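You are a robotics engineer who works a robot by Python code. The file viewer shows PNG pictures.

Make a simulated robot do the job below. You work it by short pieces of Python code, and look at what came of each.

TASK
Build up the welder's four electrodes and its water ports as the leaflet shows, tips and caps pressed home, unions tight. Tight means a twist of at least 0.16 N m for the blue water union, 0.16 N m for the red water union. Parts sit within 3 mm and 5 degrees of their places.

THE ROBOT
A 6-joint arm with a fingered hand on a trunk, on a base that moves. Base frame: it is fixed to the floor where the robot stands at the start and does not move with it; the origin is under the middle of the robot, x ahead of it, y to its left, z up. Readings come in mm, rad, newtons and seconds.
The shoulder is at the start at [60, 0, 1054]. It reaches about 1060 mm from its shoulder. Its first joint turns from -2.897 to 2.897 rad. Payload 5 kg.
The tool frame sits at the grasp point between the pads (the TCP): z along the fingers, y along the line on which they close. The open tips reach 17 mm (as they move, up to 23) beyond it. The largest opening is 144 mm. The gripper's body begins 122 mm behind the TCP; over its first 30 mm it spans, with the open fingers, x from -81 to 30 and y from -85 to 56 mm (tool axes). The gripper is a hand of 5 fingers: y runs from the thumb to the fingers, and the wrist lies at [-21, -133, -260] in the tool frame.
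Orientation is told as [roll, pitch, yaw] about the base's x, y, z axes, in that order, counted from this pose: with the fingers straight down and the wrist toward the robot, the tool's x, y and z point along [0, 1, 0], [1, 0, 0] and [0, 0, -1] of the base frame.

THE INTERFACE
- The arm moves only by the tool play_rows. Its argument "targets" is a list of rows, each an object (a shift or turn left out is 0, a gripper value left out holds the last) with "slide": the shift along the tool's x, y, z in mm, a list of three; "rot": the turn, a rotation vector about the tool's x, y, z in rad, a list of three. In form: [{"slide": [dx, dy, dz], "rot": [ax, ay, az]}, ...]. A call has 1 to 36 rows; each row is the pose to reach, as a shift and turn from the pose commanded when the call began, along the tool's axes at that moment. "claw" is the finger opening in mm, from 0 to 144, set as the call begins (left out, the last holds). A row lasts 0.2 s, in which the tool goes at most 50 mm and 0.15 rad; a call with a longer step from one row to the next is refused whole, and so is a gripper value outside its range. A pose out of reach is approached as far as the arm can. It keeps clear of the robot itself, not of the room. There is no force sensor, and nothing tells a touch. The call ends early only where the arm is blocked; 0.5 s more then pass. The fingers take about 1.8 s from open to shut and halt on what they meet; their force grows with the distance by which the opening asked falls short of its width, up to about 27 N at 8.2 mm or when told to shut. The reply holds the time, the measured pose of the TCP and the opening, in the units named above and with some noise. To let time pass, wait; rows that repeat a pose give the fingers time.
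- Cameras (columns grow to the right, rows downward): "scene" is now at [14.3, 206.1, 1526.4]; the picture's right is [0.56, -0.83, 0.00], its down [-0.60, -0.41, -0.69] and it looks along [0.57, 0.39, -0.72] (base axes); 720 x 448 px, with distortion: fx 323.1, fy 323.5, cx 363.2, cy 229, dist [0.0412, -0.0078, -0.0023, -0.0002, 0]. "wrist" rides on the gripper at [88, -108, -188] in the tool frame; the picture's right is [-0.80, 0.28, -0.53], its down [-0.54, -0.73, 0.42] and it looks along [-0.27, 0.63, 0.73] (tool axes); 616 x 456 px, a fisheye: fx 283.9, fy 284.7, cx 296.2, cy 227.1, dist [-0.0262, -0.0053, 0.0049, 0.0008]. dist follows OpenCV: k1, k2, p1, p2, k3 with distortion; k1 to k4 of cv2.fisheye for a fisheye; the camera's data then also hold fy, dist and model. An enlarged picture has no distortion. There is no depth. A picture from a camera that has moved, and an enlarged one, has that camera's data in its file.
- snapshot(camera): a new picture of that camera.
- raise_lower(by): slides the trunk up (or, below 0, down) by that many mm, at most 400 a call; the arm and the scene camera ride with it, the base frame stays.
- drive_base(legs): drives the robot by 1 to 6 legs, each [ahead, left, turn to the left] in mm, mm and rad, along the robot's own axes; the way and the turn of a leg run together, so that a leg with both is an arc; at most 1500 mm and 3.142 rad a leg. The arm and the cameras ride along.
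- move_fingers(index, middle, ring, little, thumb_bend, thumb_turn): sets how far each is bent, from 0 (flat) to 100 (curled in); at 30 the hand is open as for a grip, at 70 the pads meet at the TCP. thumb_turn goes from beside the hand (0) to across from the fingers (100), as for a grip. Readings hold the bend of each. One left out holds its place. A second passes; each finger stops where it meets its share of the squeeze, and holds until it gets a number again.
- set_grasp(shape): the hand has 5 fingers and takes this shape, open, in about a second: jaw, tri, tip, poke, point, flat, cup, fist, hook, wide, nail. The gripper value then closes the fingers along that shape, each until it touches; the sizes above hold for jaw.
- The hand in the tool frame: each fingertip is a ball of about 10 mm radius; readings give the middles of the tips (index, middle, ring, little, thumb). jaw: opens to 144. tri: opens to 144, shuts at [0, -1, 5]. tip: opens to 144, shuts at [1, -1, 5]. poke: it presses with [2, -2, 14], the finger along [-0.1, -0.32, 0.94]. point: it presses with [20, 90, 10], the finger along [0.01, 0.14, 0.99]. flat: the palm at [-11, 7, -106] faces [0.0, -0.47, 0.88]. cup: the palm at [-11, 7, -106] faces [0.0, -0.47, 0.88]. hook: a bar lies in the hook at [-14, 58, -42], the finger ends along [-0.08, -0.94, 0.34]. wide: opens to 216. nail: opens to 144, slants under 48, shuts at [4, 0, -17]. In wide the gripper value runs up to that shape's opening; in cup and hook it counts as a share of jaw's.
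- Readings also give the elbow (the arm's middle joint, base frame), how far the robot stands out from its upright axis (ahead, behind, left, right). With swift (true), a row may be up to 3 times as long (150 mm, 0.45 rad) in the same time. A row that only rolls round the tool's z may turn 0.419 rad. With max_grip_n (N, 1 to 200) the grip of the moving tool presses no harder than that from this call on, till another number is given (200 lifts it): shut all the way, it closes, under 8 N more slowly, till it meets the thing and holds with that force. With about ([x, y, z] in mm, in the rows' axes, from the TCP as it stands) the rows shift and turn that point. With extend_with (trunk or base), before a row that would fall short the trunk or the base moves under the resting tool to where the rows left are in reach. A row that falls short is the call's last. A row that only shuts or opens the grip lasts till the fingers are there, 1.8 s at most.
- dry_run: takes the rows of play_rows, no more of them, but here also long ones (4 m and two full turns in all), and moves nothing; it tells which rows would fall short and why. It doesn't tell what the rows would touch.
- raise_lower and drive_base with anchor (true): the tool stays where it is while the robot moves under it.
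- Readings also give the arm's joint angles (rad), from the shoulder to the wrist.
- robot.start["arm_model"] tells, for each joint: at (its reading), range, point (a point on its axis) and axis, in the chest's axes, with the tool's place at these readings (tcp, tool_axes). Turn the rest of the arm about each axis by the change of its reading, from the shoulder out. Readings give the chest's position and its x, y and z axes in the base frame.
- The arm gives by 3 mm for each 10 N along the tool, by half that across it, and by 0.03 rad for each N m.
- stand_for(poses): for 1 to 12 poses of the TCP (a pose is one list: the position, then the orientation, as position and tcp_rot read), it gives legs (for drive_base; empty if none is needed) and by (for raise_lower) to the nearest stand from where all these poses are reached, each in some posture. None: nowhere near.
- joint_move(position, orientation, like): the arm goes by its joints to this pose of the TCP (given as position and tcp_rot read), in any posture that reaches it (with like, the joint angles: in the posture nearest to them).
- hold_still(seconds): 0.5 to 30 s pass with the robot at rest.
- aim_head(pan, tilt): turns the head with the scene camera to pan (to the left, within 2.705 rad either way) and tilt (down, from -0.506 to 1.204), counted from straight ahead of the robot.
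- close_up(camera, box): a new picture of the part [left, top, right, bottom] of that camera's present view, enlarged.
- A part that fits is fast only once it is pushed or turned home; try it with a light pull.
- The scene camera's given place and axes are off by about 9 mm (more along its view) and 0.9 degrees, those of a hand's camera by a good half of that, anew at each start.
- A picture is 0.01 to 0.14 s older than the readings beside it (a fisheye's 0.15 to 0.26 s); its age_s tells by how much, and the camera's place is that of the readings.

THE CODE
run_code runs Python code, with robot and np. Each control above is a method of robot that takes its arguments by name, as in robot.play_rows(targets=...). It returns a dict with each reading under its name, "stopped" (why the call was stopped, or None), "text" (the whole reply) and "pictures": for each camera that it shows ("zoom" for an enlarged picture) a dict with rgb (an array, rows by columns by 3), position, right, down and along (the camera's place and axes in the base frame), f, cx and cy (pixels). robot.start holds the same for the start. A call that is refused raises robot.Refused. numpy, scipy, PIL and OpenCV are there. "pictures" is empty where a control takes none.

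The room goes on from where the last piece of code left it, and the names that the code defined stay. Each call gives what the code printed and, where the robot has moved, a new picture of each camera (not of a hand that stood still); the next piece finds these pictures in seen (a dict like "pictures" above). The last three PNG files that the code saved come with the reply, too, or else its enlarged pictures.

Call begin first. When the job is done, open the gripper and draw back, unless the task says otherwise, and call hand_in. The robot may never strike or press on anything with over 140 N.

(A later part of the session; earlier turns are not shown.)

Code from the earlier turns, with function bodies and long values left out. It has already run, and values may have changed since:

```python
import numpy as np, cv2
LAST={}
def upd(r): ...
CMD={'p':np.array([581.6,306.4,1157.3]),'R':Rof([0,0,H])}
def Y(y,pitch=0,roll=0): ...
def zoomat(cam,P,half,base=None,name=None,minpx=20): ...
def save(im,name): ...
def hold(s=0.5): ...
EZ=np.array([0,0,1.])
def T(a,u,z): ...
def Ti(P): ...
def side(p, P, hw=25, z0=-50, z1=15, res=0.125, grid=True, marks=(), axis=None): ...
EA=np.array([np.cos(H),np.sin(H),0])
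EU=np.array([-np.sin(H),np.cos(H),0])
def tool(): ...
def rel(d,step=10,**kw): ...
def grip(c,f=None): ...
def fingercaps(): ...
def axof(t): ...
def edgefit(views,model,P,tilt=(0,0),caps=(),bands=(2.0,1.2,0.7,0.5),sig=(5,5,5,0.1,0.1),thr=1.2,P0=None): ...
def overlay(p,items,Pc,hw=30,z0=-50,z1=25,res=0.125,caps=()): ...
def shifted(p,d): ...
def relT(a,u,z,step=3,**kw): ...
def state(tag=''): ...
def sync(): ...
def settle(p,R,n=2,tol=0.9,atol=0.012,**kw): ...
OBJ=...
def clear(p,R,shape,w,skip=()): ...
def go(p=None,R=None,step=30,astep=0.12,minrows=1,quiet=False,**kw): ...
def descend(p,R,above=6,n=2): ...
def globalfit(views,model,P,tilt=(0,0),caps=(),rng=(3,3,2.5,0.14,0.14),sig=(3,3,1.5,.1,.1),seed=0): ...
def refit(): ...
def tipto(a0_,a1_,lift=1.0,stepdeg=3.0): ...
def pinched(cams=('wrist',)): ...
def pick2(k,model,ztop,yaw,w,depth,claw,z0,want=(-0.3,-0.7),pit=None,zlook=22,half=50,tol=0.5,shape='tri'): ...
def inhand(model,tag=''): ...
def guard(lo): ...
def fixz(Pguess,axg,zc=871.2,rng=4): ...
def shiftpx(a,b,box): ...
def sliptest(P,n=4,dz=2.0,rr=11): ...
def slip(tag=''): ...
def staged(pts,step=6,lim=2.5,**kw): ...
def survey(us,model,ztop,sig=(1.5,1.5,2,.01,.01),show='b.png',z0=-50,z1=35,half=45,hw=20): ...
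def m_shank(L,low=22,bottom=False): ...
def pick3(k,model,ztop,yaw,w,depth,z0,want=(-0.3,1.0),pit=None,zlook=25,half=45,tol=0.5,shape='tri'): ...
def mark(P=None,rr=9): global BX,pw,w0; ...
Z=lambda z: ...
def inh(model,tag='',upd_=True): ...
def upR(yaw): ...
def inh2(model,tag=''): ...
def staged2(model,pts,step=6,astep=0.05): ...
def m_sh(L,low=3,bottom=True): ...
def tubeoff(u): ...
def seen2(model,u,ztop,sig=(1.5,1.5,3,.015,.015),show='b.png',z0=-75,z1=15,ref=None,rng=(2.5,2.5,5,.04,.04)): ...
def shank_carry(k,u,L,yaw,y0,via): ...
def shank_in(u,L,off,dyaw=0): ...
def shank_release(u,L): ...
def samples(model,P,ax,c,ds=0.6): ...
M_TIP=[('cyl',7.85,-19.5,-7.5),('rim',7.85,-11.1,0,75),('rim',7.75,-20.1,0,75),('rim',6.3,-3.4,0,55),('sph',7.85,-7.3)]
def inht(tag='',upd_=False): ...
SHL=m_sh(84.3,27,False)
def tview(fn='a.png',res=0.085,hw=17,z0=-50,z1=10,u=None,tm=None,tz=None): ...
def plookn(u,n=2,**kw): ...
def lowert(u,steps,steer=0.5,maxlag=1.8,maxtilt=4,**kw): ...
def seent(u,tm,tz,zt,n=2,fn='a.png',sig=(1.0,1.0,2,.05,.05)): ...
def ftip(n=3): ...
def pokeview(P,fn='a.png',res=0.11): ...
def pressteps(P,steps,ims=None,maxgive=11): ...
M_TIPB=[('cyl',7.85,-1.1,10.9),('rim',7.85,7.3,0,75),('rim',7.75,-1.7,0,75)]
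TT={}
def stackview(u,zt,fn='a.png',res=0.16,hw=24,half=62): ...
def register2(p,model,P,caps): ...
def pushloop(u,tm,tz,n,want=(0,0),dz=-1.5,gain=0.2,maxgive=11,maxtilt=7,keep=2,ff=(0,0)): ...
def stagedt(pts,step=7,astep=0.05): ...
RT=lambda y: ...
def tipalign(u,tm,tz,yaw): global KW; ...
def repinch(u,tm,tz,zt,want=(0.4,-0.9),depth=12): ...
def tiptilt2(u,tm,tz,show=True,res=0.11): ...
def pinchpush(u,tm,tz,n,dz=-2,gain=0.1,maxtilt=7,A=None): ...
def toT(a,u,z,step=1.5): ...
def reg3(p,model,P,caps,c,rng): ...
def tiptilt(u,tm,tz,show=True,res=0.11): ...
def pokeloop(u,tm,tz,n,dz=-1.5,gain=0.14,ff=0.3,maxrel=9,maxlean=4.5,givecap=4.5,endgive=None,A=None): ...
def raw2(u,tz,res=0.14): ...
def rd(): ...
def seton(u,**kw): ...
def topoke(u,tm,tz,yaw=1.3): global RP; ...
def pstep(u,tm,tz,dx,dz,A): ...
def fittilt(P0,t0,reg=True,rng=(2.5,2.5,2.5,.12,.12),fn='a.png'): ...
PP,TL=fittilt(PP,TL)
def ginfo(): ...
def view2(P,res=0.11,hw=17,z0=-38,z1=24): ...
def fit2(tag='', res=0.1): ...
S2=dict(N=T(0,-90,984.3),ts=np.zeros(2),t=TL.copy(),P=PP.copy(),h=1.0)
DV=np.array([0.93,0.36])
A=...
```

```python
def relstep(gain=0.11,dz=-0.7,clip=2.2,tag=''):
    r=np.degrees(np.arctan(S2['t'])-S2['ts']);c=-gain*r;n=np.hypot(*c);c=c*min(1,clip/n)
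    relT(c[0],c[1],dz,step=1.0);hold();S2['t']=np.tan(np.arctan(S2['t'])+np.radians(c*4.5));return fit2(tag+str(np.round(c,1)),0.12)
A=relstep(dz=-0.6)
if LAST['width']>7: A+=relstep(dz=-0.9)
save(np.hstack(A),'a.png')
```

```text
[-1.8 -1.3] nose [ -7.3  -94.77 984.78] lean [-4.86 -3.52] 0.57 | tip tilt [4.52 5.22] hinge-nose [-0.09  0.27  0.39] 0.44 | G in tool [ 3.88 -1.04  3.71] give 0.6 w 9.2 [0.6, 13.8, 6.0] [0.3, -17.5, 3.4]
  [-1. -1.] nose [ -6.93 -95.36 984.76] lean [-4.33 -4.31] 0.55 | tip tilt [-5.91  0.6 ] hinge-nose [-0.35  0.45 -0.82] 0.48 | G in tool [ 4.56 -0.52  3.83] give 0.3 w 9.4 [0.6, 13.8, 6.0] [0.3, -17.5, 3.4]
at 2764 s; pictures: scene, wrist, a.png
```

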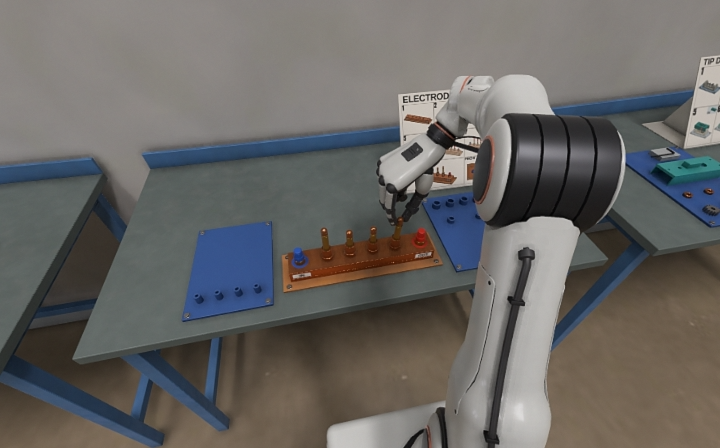

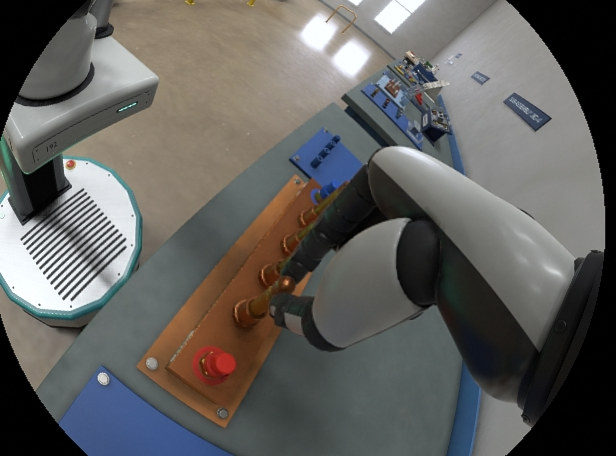

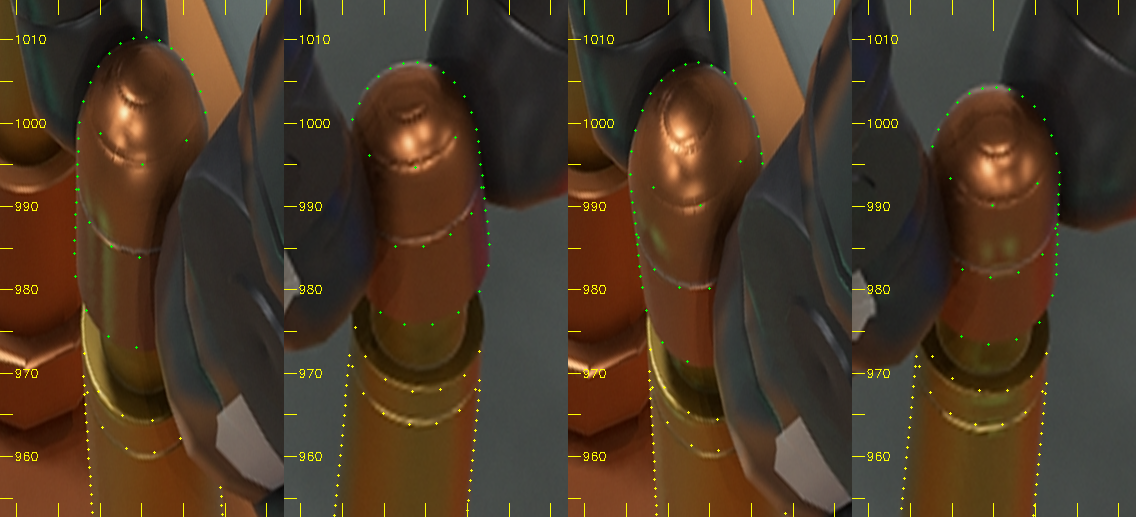

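```python
relT(0.5,-0.9,-0.7,step=1);hold();A=fit2('trim',0.12)
n_=Ti(S2['N']);mv=np.array([0.3-n_[0],-90.3-n_[1]])*1.12;print(mv)
relT(mv[0],mv[1],0.2,step=1.2);hold()
r_=np.arctan(S2['t'])-S2['ts'];S2.update(N=T(0,-90.3,984.3),ts=np.zeros(2),t=np.tan(r_));A+=fit2('back',0.12)
save(np.hstack(A),'a.png')
```

```text
trim nose [ -6.96 -95.03 984.83] lean [-4.54 -3.53] 0.51 | tip tilt [-10.33  -2.6 ] hinge-nose [-0.28  0.16 -0.72] 0.49 | G in tool [ 5.82 -1.55  2.42] give -0.3 w 9.4 [0.6, 13.8, 6.0] [-0.4, -16.8, 1.8]
[8.13 5.3 ]
  back nose [  0.58 -91.48 985.05] lean [ 0.18 -1.33] 0.52 | tip tilt [-3.56 -0.52] hinge-nose [-0.41 -0.11 -0.63] 0.49 | G in tool [ 6.03 -2.76  2.53] give 0.2 w 8.6 [1.9, 13.2, 5.9] [-0.5, -18.4, 3.6]
at 2767 s; pictures: scene, wrist, a.png
```

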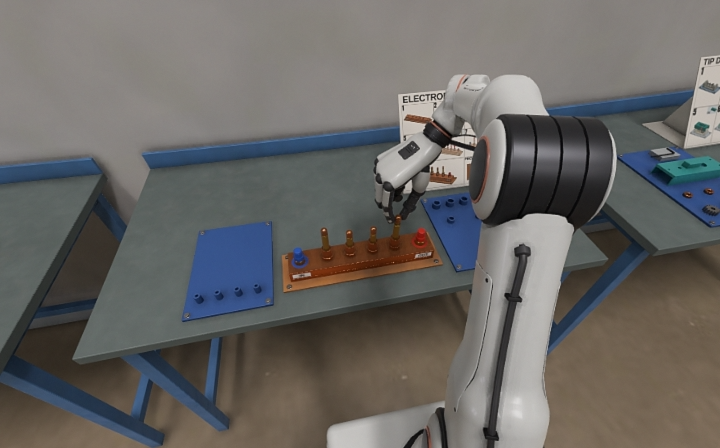

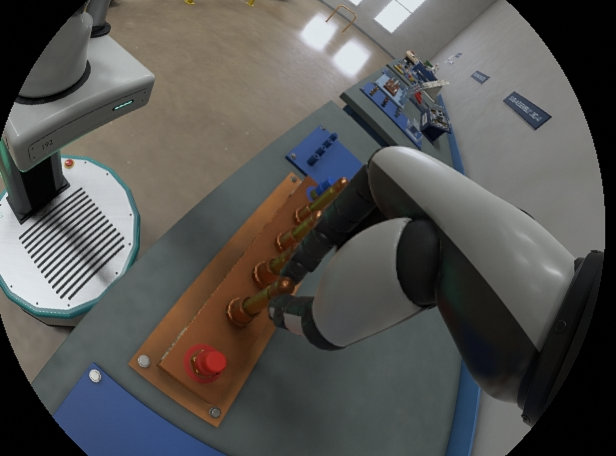

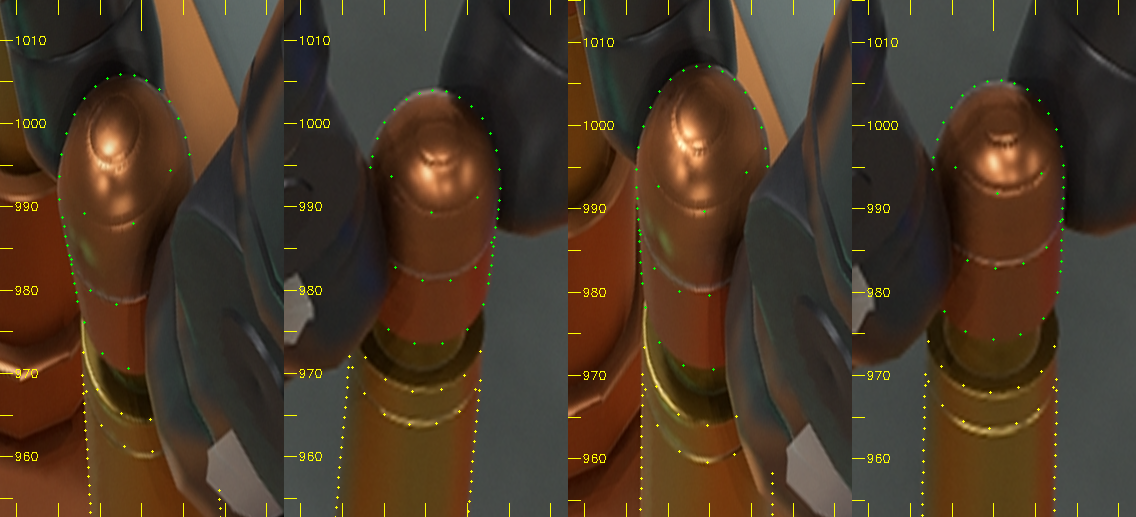

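```python
grip(28,7);hold(0.5)
relT(0,0,14,step=3);hold()
go(T(0,-90,1012),Y(1.3,-0.06),step=4,astep=0.06,quiet=True);hold();sync()
P_,tl_=seent(-90,SHL,984.3,1001.5,n=2,fn='b.png',sig=(2,2,1.5,.08,.08));stackview(-90,1000,'c.png',res=0.2,half=72);state()
```

```text
grip 26.4 [61.0, 93.0, 95.0, 96.0, 62.0, 100.0] [[1.0, 23.7, 5.7], [-11.8, -6.4, -67.6], [0.4, -25.9, 4.5]] None
 seen top [  -1.06  -90.   1001.78] low [ -0.17 -89.9  981.4 ] tilt [-2.49 -0.29] [(82, 113), (97, 113), np.float64(0.57)]
 seen top [  -1.05  -90.01 1001.78] low [ -0.2  -89.89 981.4 ] tilt [-2.37 -0.36] [(81, 113), (96, 113), np.float64(0.57)]
 cmd [  -1.65  -90.75 1011.49] tool [  -1.65  -90.75 1011.49] rot err [ 0.86  4.14 -7.83] w 26.4 [[1.0, 23.7, 5.7], [-11.8, -6.4, -67.6], [0.4, -25.9, 4.5]]
at 2775 s; pictures: scene, wrist, b.png, c.png
```

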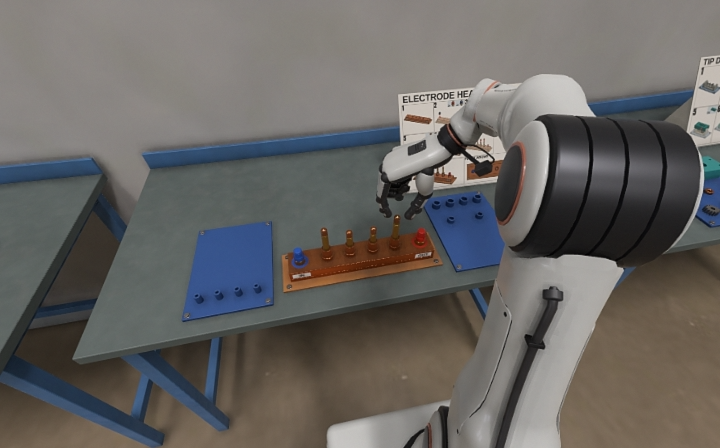

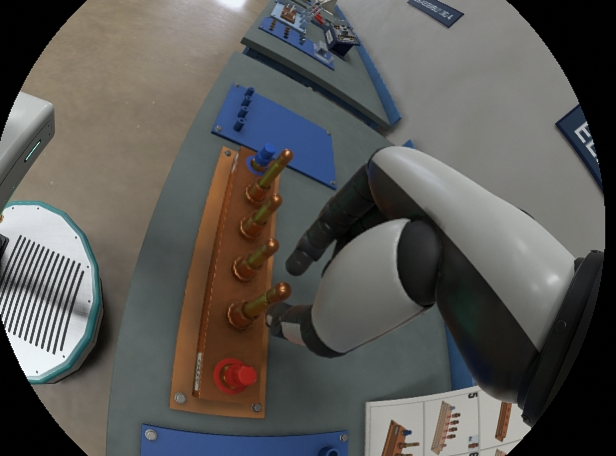

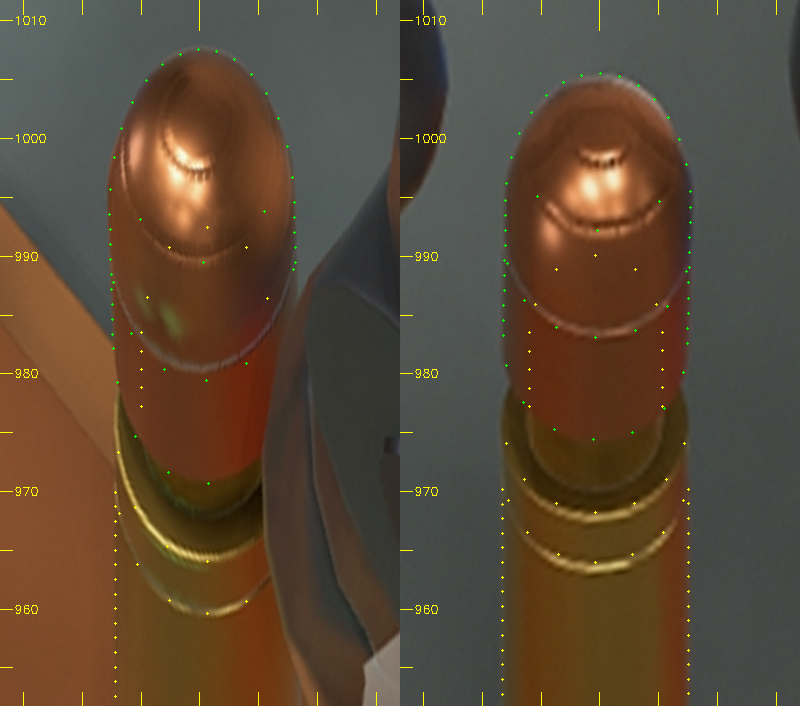

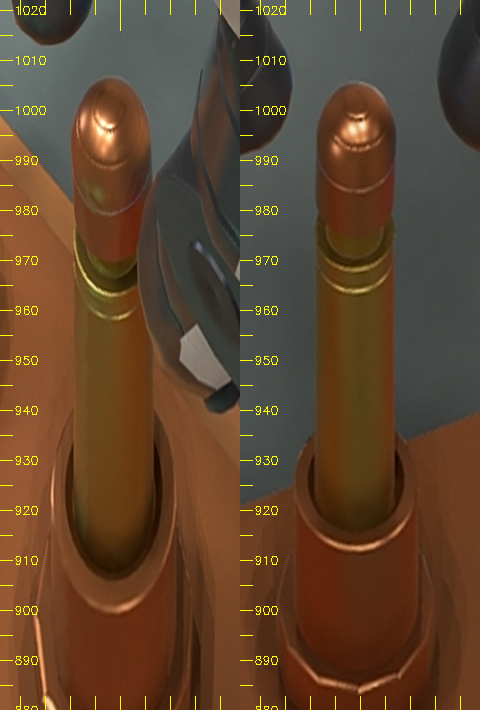

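```python
OBJ['tip4']=[0,-90,8,1002]
P_,tl_=topoke(-90,SHL,984.3,yaw=1.25)
toT(2.2,-89.8,1022,3);toT(2.2,-90.2,1016.5);rd()
A=raw2(-90,984.3+5,res=0.11)
relT(0,0,-1.8,step=1);hold();rd();A+=raw2(-90,984.3+5,res=0.11);save(np.hstack(A),'a.png')
```

```text
settled 1 [   3.08  -91.45 1031.14] err [-0.53  0.47  0.56] [ 3.59 -2.17  3.71] w 0.2
 seen top [  -1.1   -89.96 1001.86] low [ -0.08 -90.   981.49] tilt [-2.85  0.12] [(97, 113), (92, 113), np.float64(0.53)]
 cmd [   2.87  -91.17 1031.42] tool [   3.08  -91.45 1031.14] rot err [-0.49  2.2  -5.16] w 0.2 [[2.4, 1.1, 3.9], [-12.8, -4.9, -67.4], [9.3, -4.5, -58.8]]
  give 0.3 cmd [   2.2  -90.2 1016.5] tcp [   0.64  -89.91 1016.8 ] ball [  -1.29  -88.11 1012.9 ] [2.4, 1.1, 3.9]
  give 0.6 cmd [   2.2  -90.2 1014.7] tcp [   0.82  -89.96 1015.28] ball [  -2.41  -89.2  1011.69] [3.3, -0.3, 3.6]
at 2788 s; pictures: scene, wrist, b.png, a.png
```

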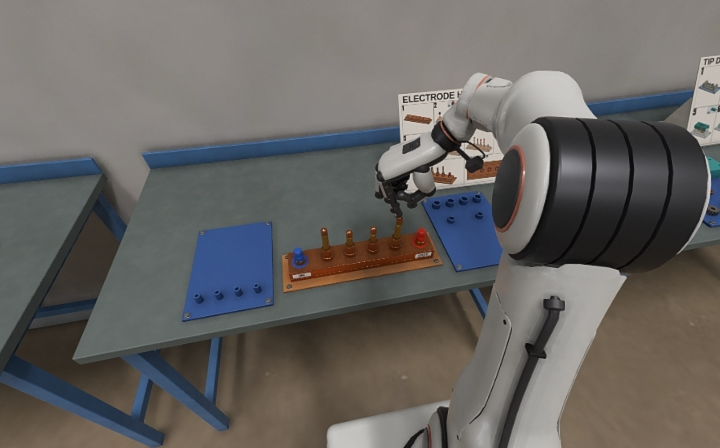

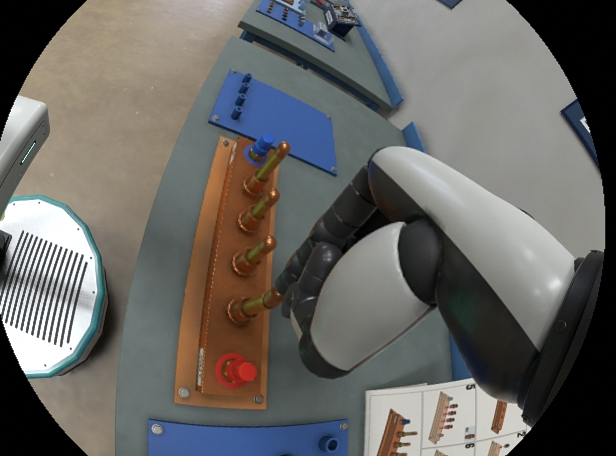

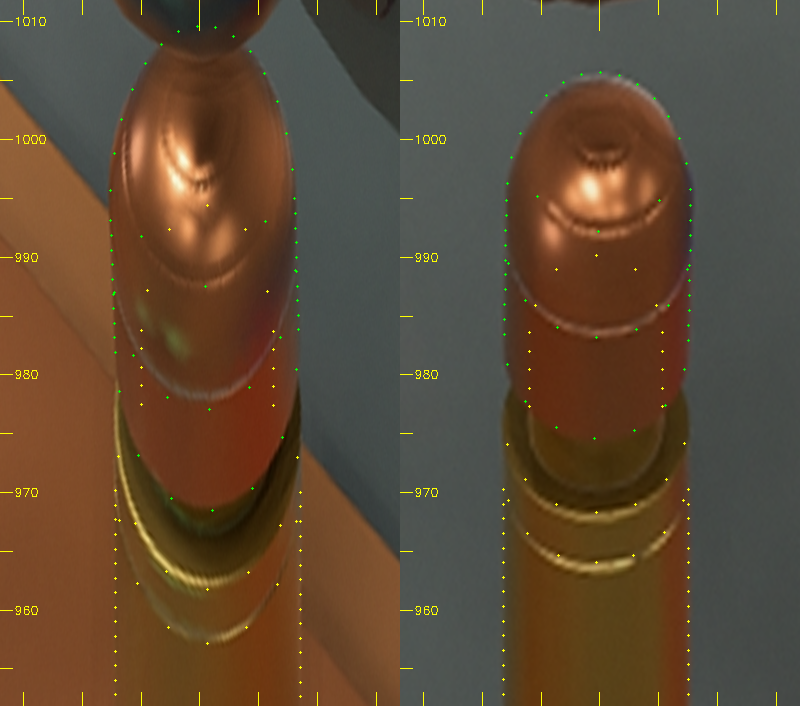

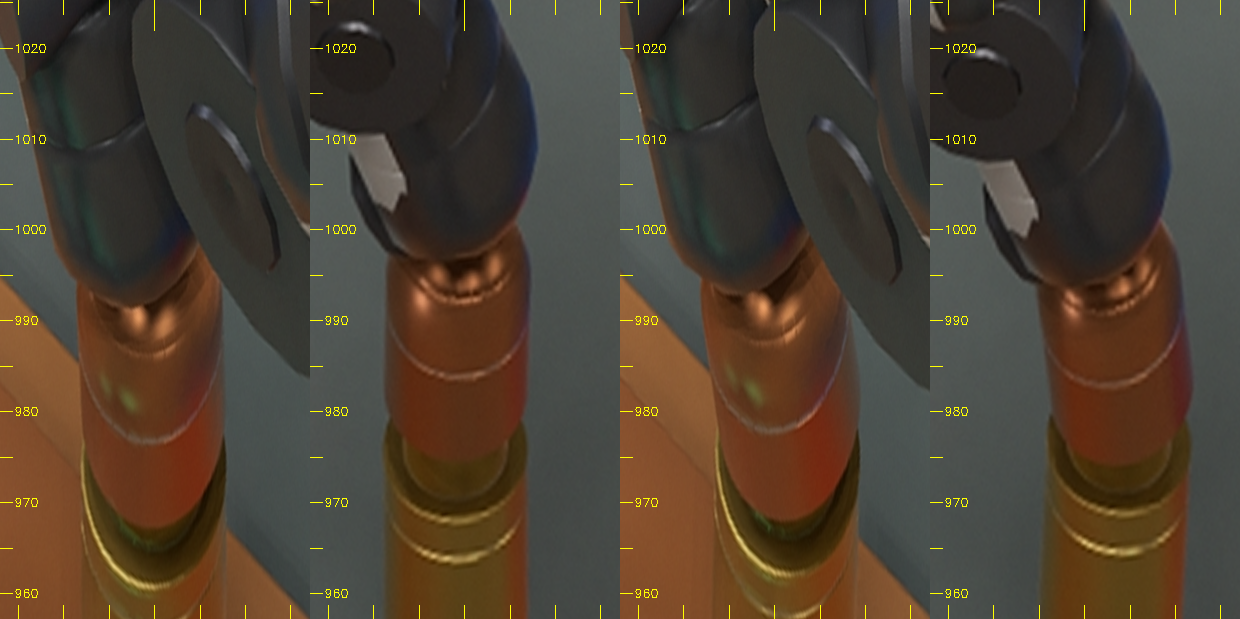

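```python
def fit3(tag='',res=0.12,rng=(3.5,3.5)):
    caps=fingercaps()[:1]+[(c[0],c[1],c[2]) for c in fingercaps()[1:3]]
    zs=zoomat('scene',S2['N'],42);zw=zoomat('wrist',S2['N'],42);vs=[zw,zs]
    ms=[('cyl',7.9,-45,-15),('rim',7.8,-9.2,0,75),('rim',7.9,-13.3,0,70)]
    hc=[(S2['P']-axof(S2['t'])*13,S2['P']-axof(S2['t'])*6,8.0)]
    N,ts,sc,n=globalfit(vs,ms,S2['N'],S2['ts'],caps+hc,rng=(rng[0],rng[1],0.8,.05,.05),sig=(3,3,.5,.05,.05))
    N[2]=min(max(N[2],983.8),985.2);v2=[]
    for z in vs:
        Q,_,info=edgefit([z],ms,N,ts,caps=caps+hc,bands=(1.2,0.7,0.4),sig=(2,2,1e-3,1e-5,1e-5));v2.append(shifted(z,N-Q))
    H,t,sc2,n2=globalfit(v2,M_TIPB,N-EZ*S2['h'],S2['t'],[],rng=(0.9,0.9,1.9,.22,.22),sig=(0.5,0.5,1.5,.2,.2))
    S2.update(N=N,ts=ts,t=t,P=H+axof(t)*18.4,h=float((N-H)[2]));tp_,tR=tool();S2['give']=tp_[2]-CMD['p'][2];S2['sc']=(sc/n,sc2/n2)
    S2['rel']=np.degrees(np.arctan(t)-ts);S2['gap']=9.2-2-S2['h']
    print(' ',tag,'nose',Ti(N)[:2],'lean',np.degrees(ts),round(sc/n,2),'| rel tilt',S2['rel'],'gap',round(S2['gap'],1),round(sc2/n2,2),'| give',round(S2['give'],1),'cmd',Ti(CMD['p']),'ball',Ti(tp_+tR@np.array(LAST['fingertips'][0])),LAST['fingertips'][0])
    return [overlay(z,[(M_TIPB,H,t,(0,255,0)),(ms,N,ts,(255,255,0))],N,hw=16,z0=-30,z1=36,res=res,caps=[]) for z in v2]
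S2=dict(N=T(0.5,-93.5,984.3),ts=np.array([0,-0.04]),t=np.array([-0.05,0.1]),P=T(-1,-92,1001),h=1.2)
A=fit3('now');hold();A+=fit3('again');save(np.hstack(A),'a.png')
```

```text
now nose [ -1.47 -96.28] lean [ 1.2  -4.72] 0.42 | rel tilt [-7.29 12.17] gap 6.6 0.4 | give 0.4 cmd [   2.2  -90.2 1014.7] ball [  -2.27  -89.26 1011.5 ] [3.3, -0.3, 3.6]
  again nose [ -1.19 -92.78] lean [ 3.84 -7.31] 0.2 | rel tilt [-11.41  21.22] gap 7.0 0.21 | give 0.1 cmd [   2.2  -90.2 1014.7] ball [  -4.72  -95.12 1012.65] [3.3, -6.2, 2.2]
at 2789 s; pictures: scene, wrist, a.png
```

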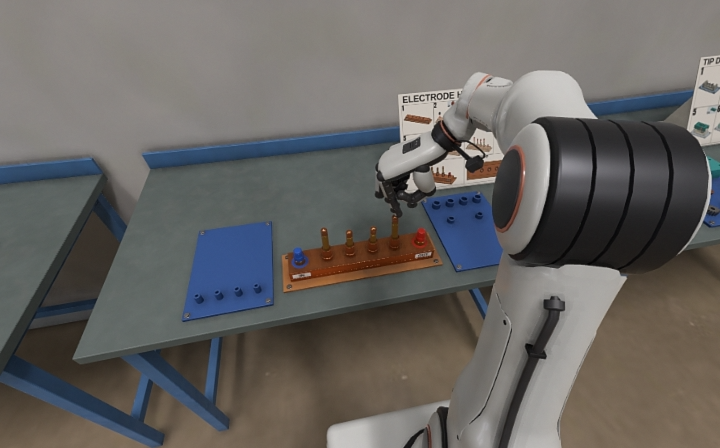

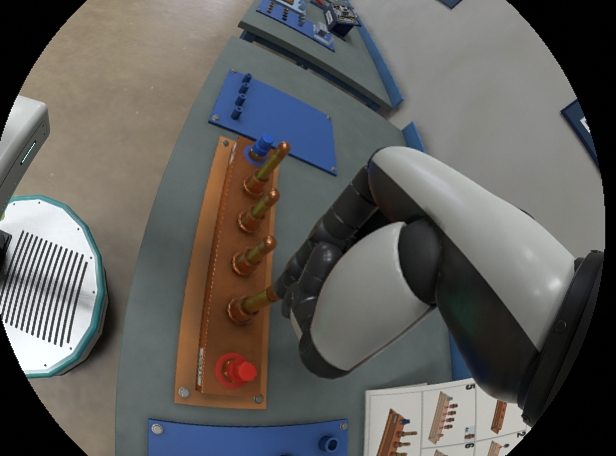

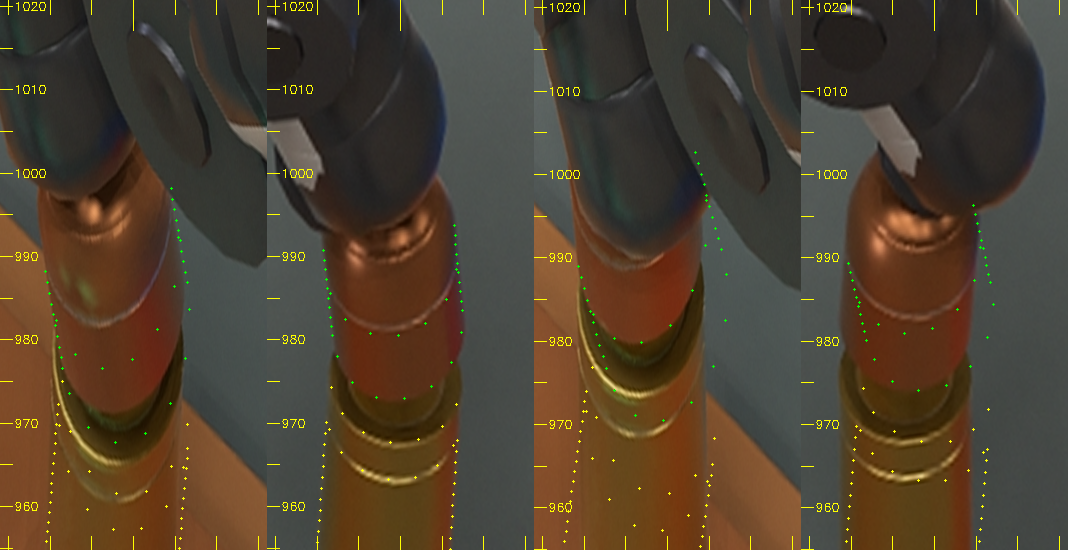

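```python
relT(0,0,16,step=3);hold()
P_,tl_=seent(-90,SHL,984.3,1001.7,n=1,fn='b.png',sig=(2,2,1.5,.1,.1));state()
```

```text
seen top [  -1.74  -88.16 1001.04] low [ -0.25 -89.92 980.77] tilt [-4.23  4.97] [(90, 113), (97, 113), np.float64(0.51)]
 cmd [   2.2  -90.2 1030.7] tool [   1.18  -89.68 1030.43] rot err [ 0.44  1.74 -5.53] w 0.2 [[2.7, -0.3, 4.0], [-12.8, -4.9, -67.4], [9.3, -4.5, -58.8]]
at 2791 s; pictures: scene, wrist, b.png
```

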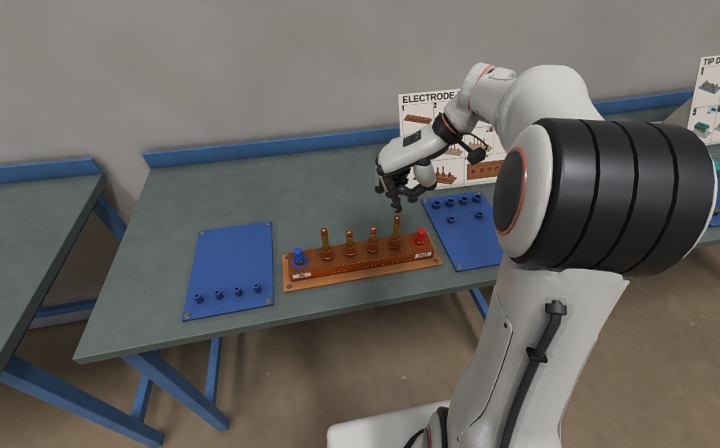

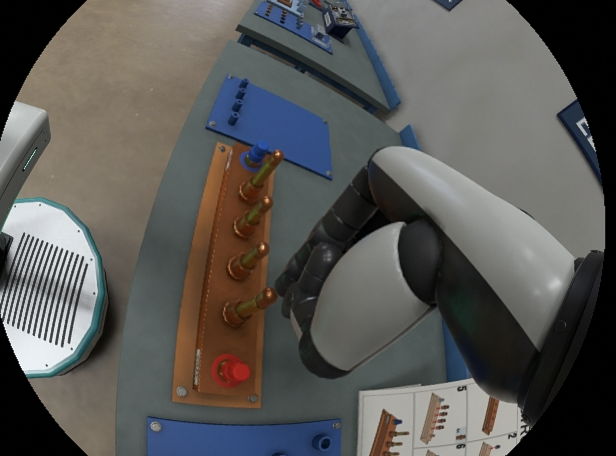

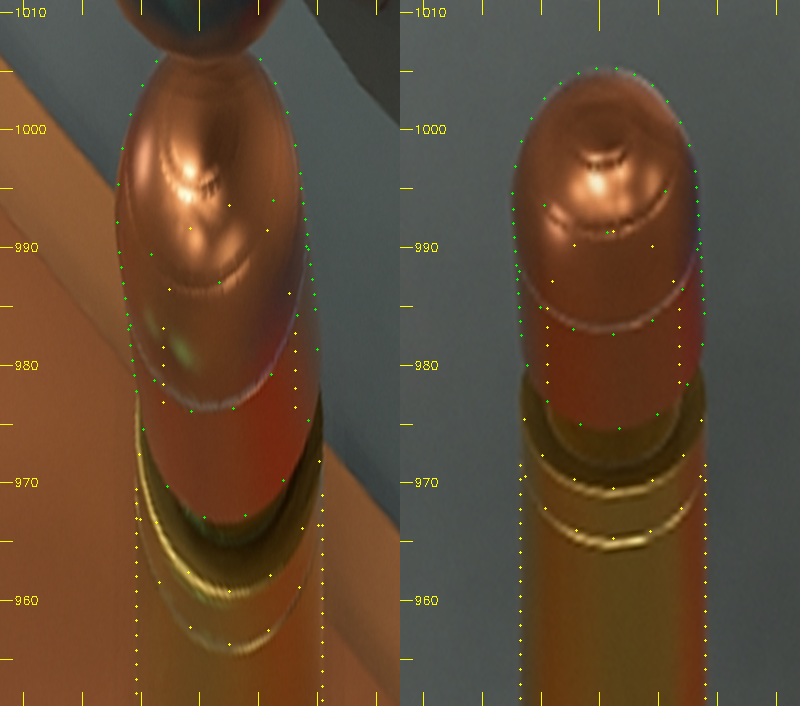

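```python
go(T(0,-90,1052),None,step=10,quiet=True);hold();sync()
upd(robot.set_grasp(shape='tip'));go(None,None,claw=27,quiet=True,max_grip_n=200);hold(1.0);sync()
RS=Y(1.72,-0.06)
settle(T(0,-90,1010),RS,n=1,step=8,astep=0.07)
P_,tl_=seent(-90,SHL,984.3,1001.0,n=1,fn='b.png',sig=(2,2,1.5,.1,.1));TT.update(z=P_[2]-18.3,tl=tl_.copy())
tp_,tR=tool();print('axis in tool',np.degrees(tR.T@axof(tl_))[:2])
repinch(-90,SHL,984.3,P_[2],want=(0.9,-0.9),depth=12.0)
```

```text
settled 1 [   1.1   -90.32 1010.76] err [-1.14  0.08 -0.76] [3.68 4.79 2.21] w 26.6
 seen top [  -1.2   -87.88 1001.37] low [ -0.88 -89.76 981.06] tilt [-0.92  5.31] [(86, 113), (84, 113), np.float64(0.53)]
axis in tool [-0.05  8.49]
   in tool [1.39 2.48 4.78] [  -1.42  -88.59 1001.37] tcp [  0.53 -92.22 994.06]
   in tool [1.2  0.59 5.09] [  -1.25  -88.01 1001.36] tcp [  0.25 -89.81 994.47]
   in tool [ 1.22 -1.64  4.03] [  -2.65  -89.11 1001.35] tcp [ -1.46 -88.65 993.52]
at 2806 s; pictures: scene, wrist, b.png
```

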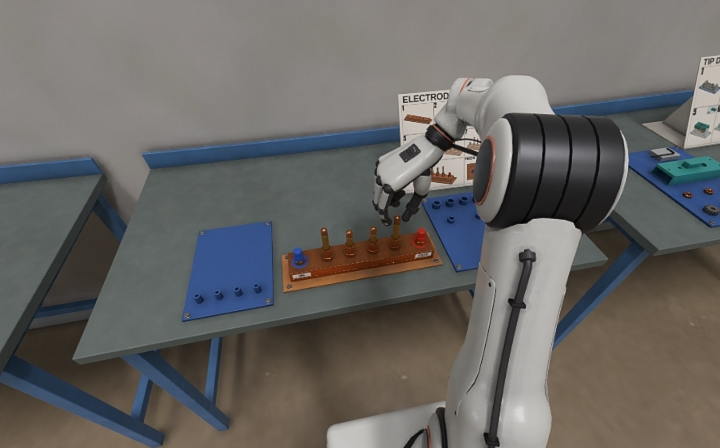

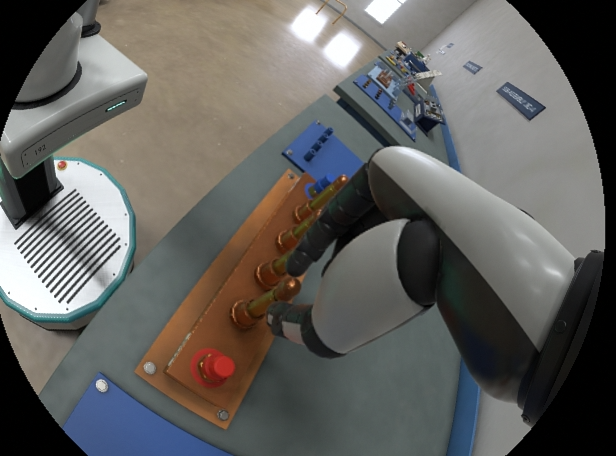

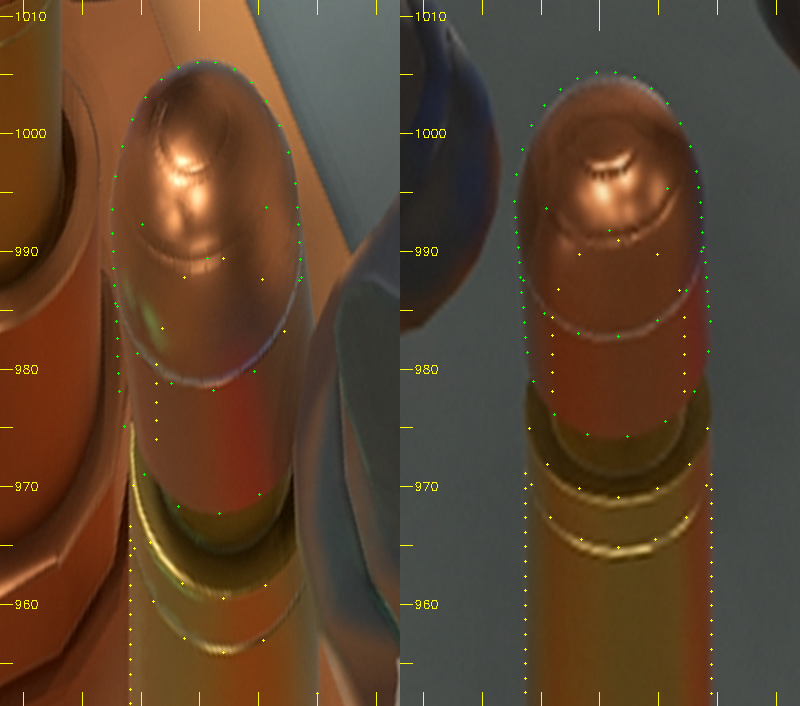

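```python
def cfit(z0,t0,zt,depth=12,show=True):
    caps=fingercaps();z=zoomat('wrist',T(0,-90,zt-10),30)
    Q,t,sc,n=globalfit([z],M_TIP,z0,t0,caps,rng=(3,3,0.05,.02,.02),sig=(2,2,.05,.015,.015))
    tp_,tR=tool();ax=tR.T@axof(t);q=tR.T@(Q-tp_);g=q+ax*(5-q[2])/ax[2]
    print('  top',Ti(Q),'in tool at z=5',g[:2],'depth',round(5-q[2],1),round(sc/n,2),'w',LAST['width'],LAST['fingertips'][0],LAST['fingertips'][4])
    if show: save(overlay(z,[(M_TIP,Q,t,(0,255,0))],Q,hw=24,z0=-42,z1=14,res=0.09,caps=caps),'a.png')
    return g,Q
g_,Q_=cfit(T(-1.7,-88.2,1001.1),np.radians([-4.2,5.0]),1001.1);state()
```

```text
top [  -3.09  -88.87 1001.1 ] in tool at z=5 [ 0.87 -1.65] depth 12.6 0.51 w 26.6 [0.0, 23.3, 5.8] [0.8, -25.0, 3.8]
 cmd [ -0.65 -86.4  993.87] tool [ -1.46 -88.65 993.52] rot err [ 1.61 -2.43 -4.54] w 26.6 [[0.0, 23.3, 5.8], [-11.8, -5.3, -65.6], [0.8, -25.0, 3.8]]
at 2806 s; pictures: a.png
```

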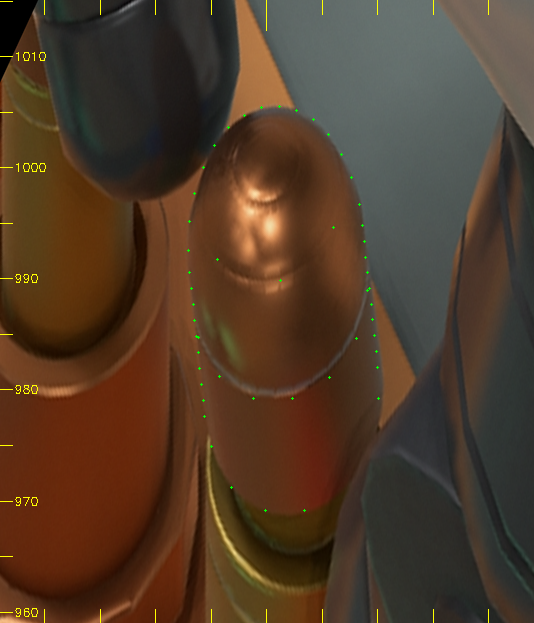

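```python
grip(0,7);g_,Q_=cfit(Q_,np.radians([-4.2,5.0]),1001.1,show=False)
if abs(g_[0]-0.8)<1.5:
    grip(0,14);g_,Q_=cfit(Q_,np.radians([-4.2,5.0]),1001.1,show=False)
    hold();g_,Q_=cfit(Q_,np.radians([-4.2,5.0]),1001.1,show=False)
S2=dict(N=T(-0.3,-90.5,984.3),ts=np.zeros(2),t=np.radians([-4.2,5.0]),P=Q_.copy(),h=1.5)
A=fit2('held',0.1);save(np.hstack(A),'a.png')
```

```text
grip 11.7 [66.0, 97.0, 99.0, 100.0, 66.0, 100.0] [[0.9, 15.2, 6.3], [-12.0, -4.2, -76.8], [0.8, -17.7, 4.0]] None
  top [  -3.31  -88.63 1001.09] in tool at z=5 [ 0.97 -1.34] depth 12.5 0.51 w 11.7 [0.9, 15.2, 6.3] [0.8, -17.7, 4.0]
 grip 10.8 [67.0, 100.0, 100.0, 100.0, 67.0, 100.0] [[1.6, 13.6, 5.1], [-12.4, -3.6, -82.8], [-0.3, -17.5, 3.7]] None
  top [  -3.24  -88.69 1001.09] in tool at z=5 [ 1.2  -1.43] depth 12.6 0.5 w 10.8 [1.6, 13.6, 5.1] [-0.3, -17.5, 3.7]
  top [  -3.27  -88.67 1001.09] in tool at z=5 [ 1.2  -1.44] depth 12.6 0.5 w 10.8 [1.6, 13.6, 5.1] [-0.3, -17.5, 3.7]
  held nose [ -0.88 -88.56 984.95] lean [0.48 0.84] 0.56 | tip tilt [-6.9   1.61] hinge-nose [-0.22 -0.28 -1.35] 0.45 | G in tool [1.01 0.08 0.09] give -0.4 w 10.8 [1.6, 13.6, 5.1] [-0.3, -17.5, 3.7]
at 2809 s; pictures: scene, wrist, a.png
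```

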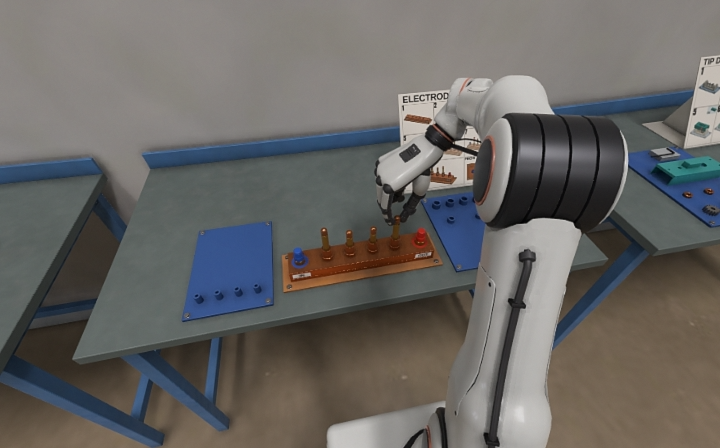

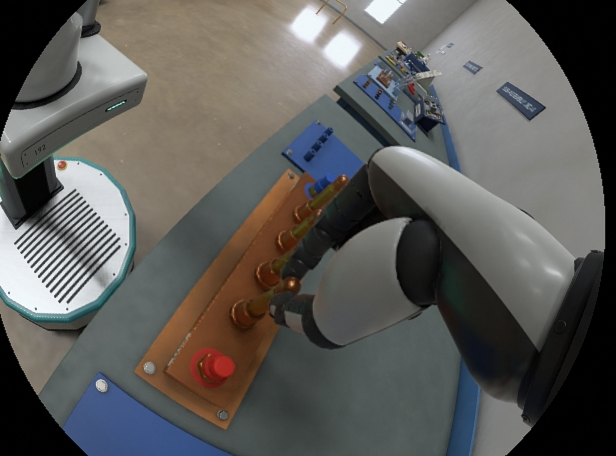

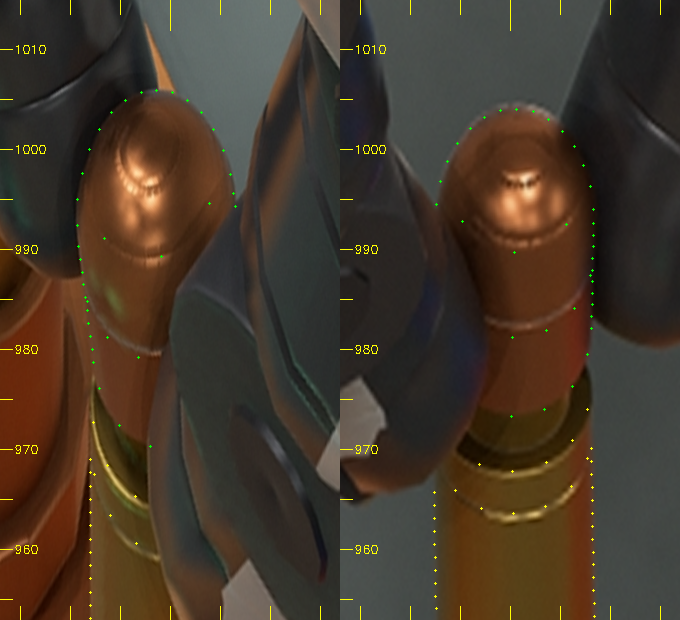

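```python
grip(27,7);hold(0.5);relT(0,0,26,step=4);hold()
go(T(0,-90,1022),Y(1.2,-0.06),step=4,astep=0.08,quiet=True);hold()
P_,tl_=seent(-90,SHL,984.3,1001.0,n=2,fn='b.png',sig=(2,2,1.5,.1,.1));TT.update(z=P_[2]-18.3,tl=tl_.copy())
print([(y,clear(T(0,-90,988),Y(y,-0.06),'tip',27,skip=('sh4','tip4','tube4'))) for y in (-0.3,0,0.3)])
```

```text
grip 27.1 [62.0, 93.0, 95.0, 96.0, 63.0, 100.0] [[0.6, 23.6, 5.6], [-11.9, -6.9, -68.0], [0.2, -25.1, 4.7]] None
 seen top [  -1.83  -90.24 1001.5 ] low [ -0.12 -89.94 981.18] tilt [-4.81 -0.84] [(79, 113), (98, 113), np.float64(0.58)]
 seen top [  -1.83  -90.25 1001.5 ] low [ -0.12 -89.95 981.17] tilt [-4.82 -0.85] [(77, 113), (99, 113), np.float64(0.59)]
[(-0.3, (38.7, 'tip3')), (0, (45.3, 'tip3')), (0.3, (38.4, 'tip3'))]
at 2816 s; pictures: scene, wrist, b.png
```

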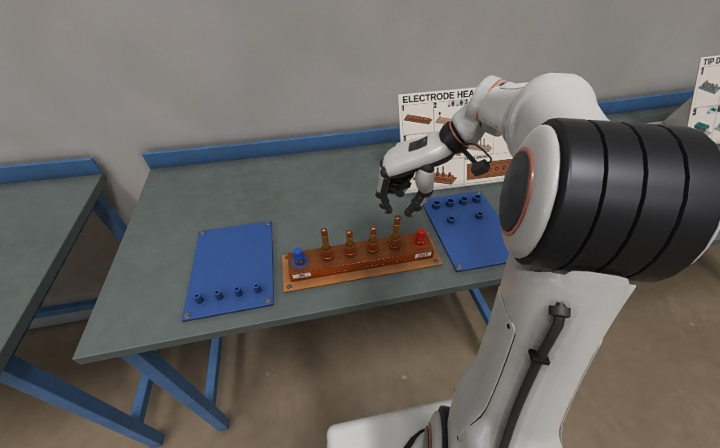

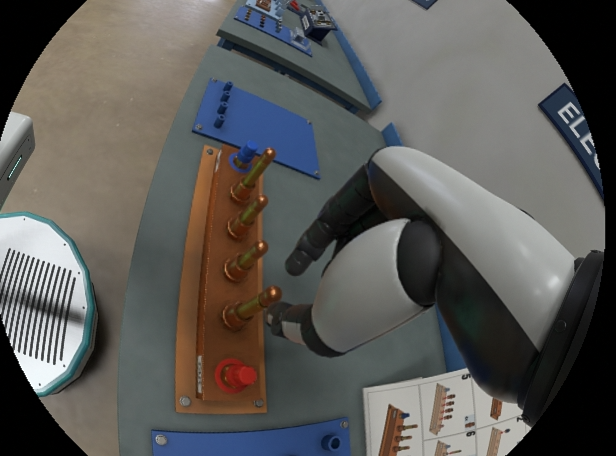

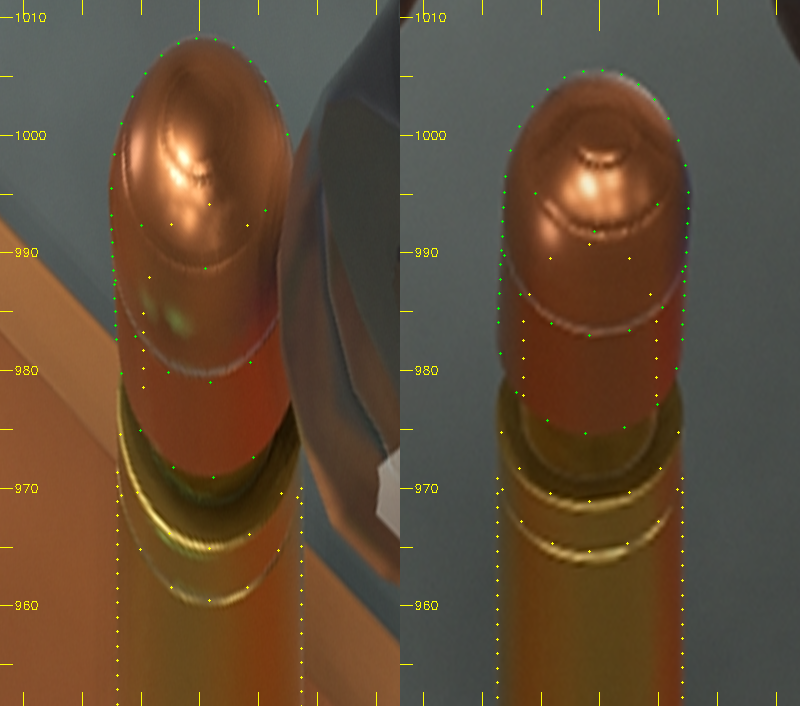

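```python
RS=Y(0.2,-0.06);TL=tl_.copy();PP=P_.copy();G=PP-axof(TL)*12.3
go(T(0,-90,1022),RS,step=4,astep=0.09,quiet=True);hold();sync()
descend(G-RS@np.array([0.9,-0.9,5.0]),RS,above=10,n=1)
for i in range(3):
    g_,Q_=cfit(PP,TL,PP[2]);d=np.r_[g_[:2]-[0.9,-0.9],0]
    if abs(d[0])<0.45 and abs(d[1])<1.2 or i==2: break
    dw=tool()[1]@d;dw[2]=0;rel(dw*0.75,quiet=True);hold()
state();save(np.hstack(view2(T(0,-90,990),res=0.1,hw=22)),'b.png')
```

```text
settled 1 [   0.01  -90.5  1003.79] err [ 0.02 -0.32  0.5 ] [ 1.77 -2.08 -0.89] w 27.0
 cmd [ -0.04 -90.89 994.54] tool [ -0.64 -90.18 994.09] rot err [ 1.35 -0.83 -3.25] w 27.0 [[0.6, 23.6, 5.6], [-11.9, -6.9, -68.0], [0.2, -25.1, 4.7]]
  top [  -1.55  -90.04 1001.5 ] in tool at z=5 [ 0.37 -0.15] depth 12.4 0.64 w 27.0 [0.6, 23.6, 5.6] [0.2, -25.1, 4.7]
  top [  -1.04  -91.   1001.5 ] in tool at z=5 [ 1.09 -0.18] depth 11.6 0.64 w 27.0 [0.6, 23.6, 5.6] [0.2, -25.1, 4.7]
 cmd [  0.59 -91.17 994.54] tool [ -0.03 -91.87 994.89] rot err [ 0.93 -1.09 -3.2 ] w 27.0 [[0.6, 23.6, 5.6], [-11.9, -6.9, -68.0], [0.2, -25.1, 4.7]]
at 2825 s; pictures: scene, wrist, a.png, b.png
```

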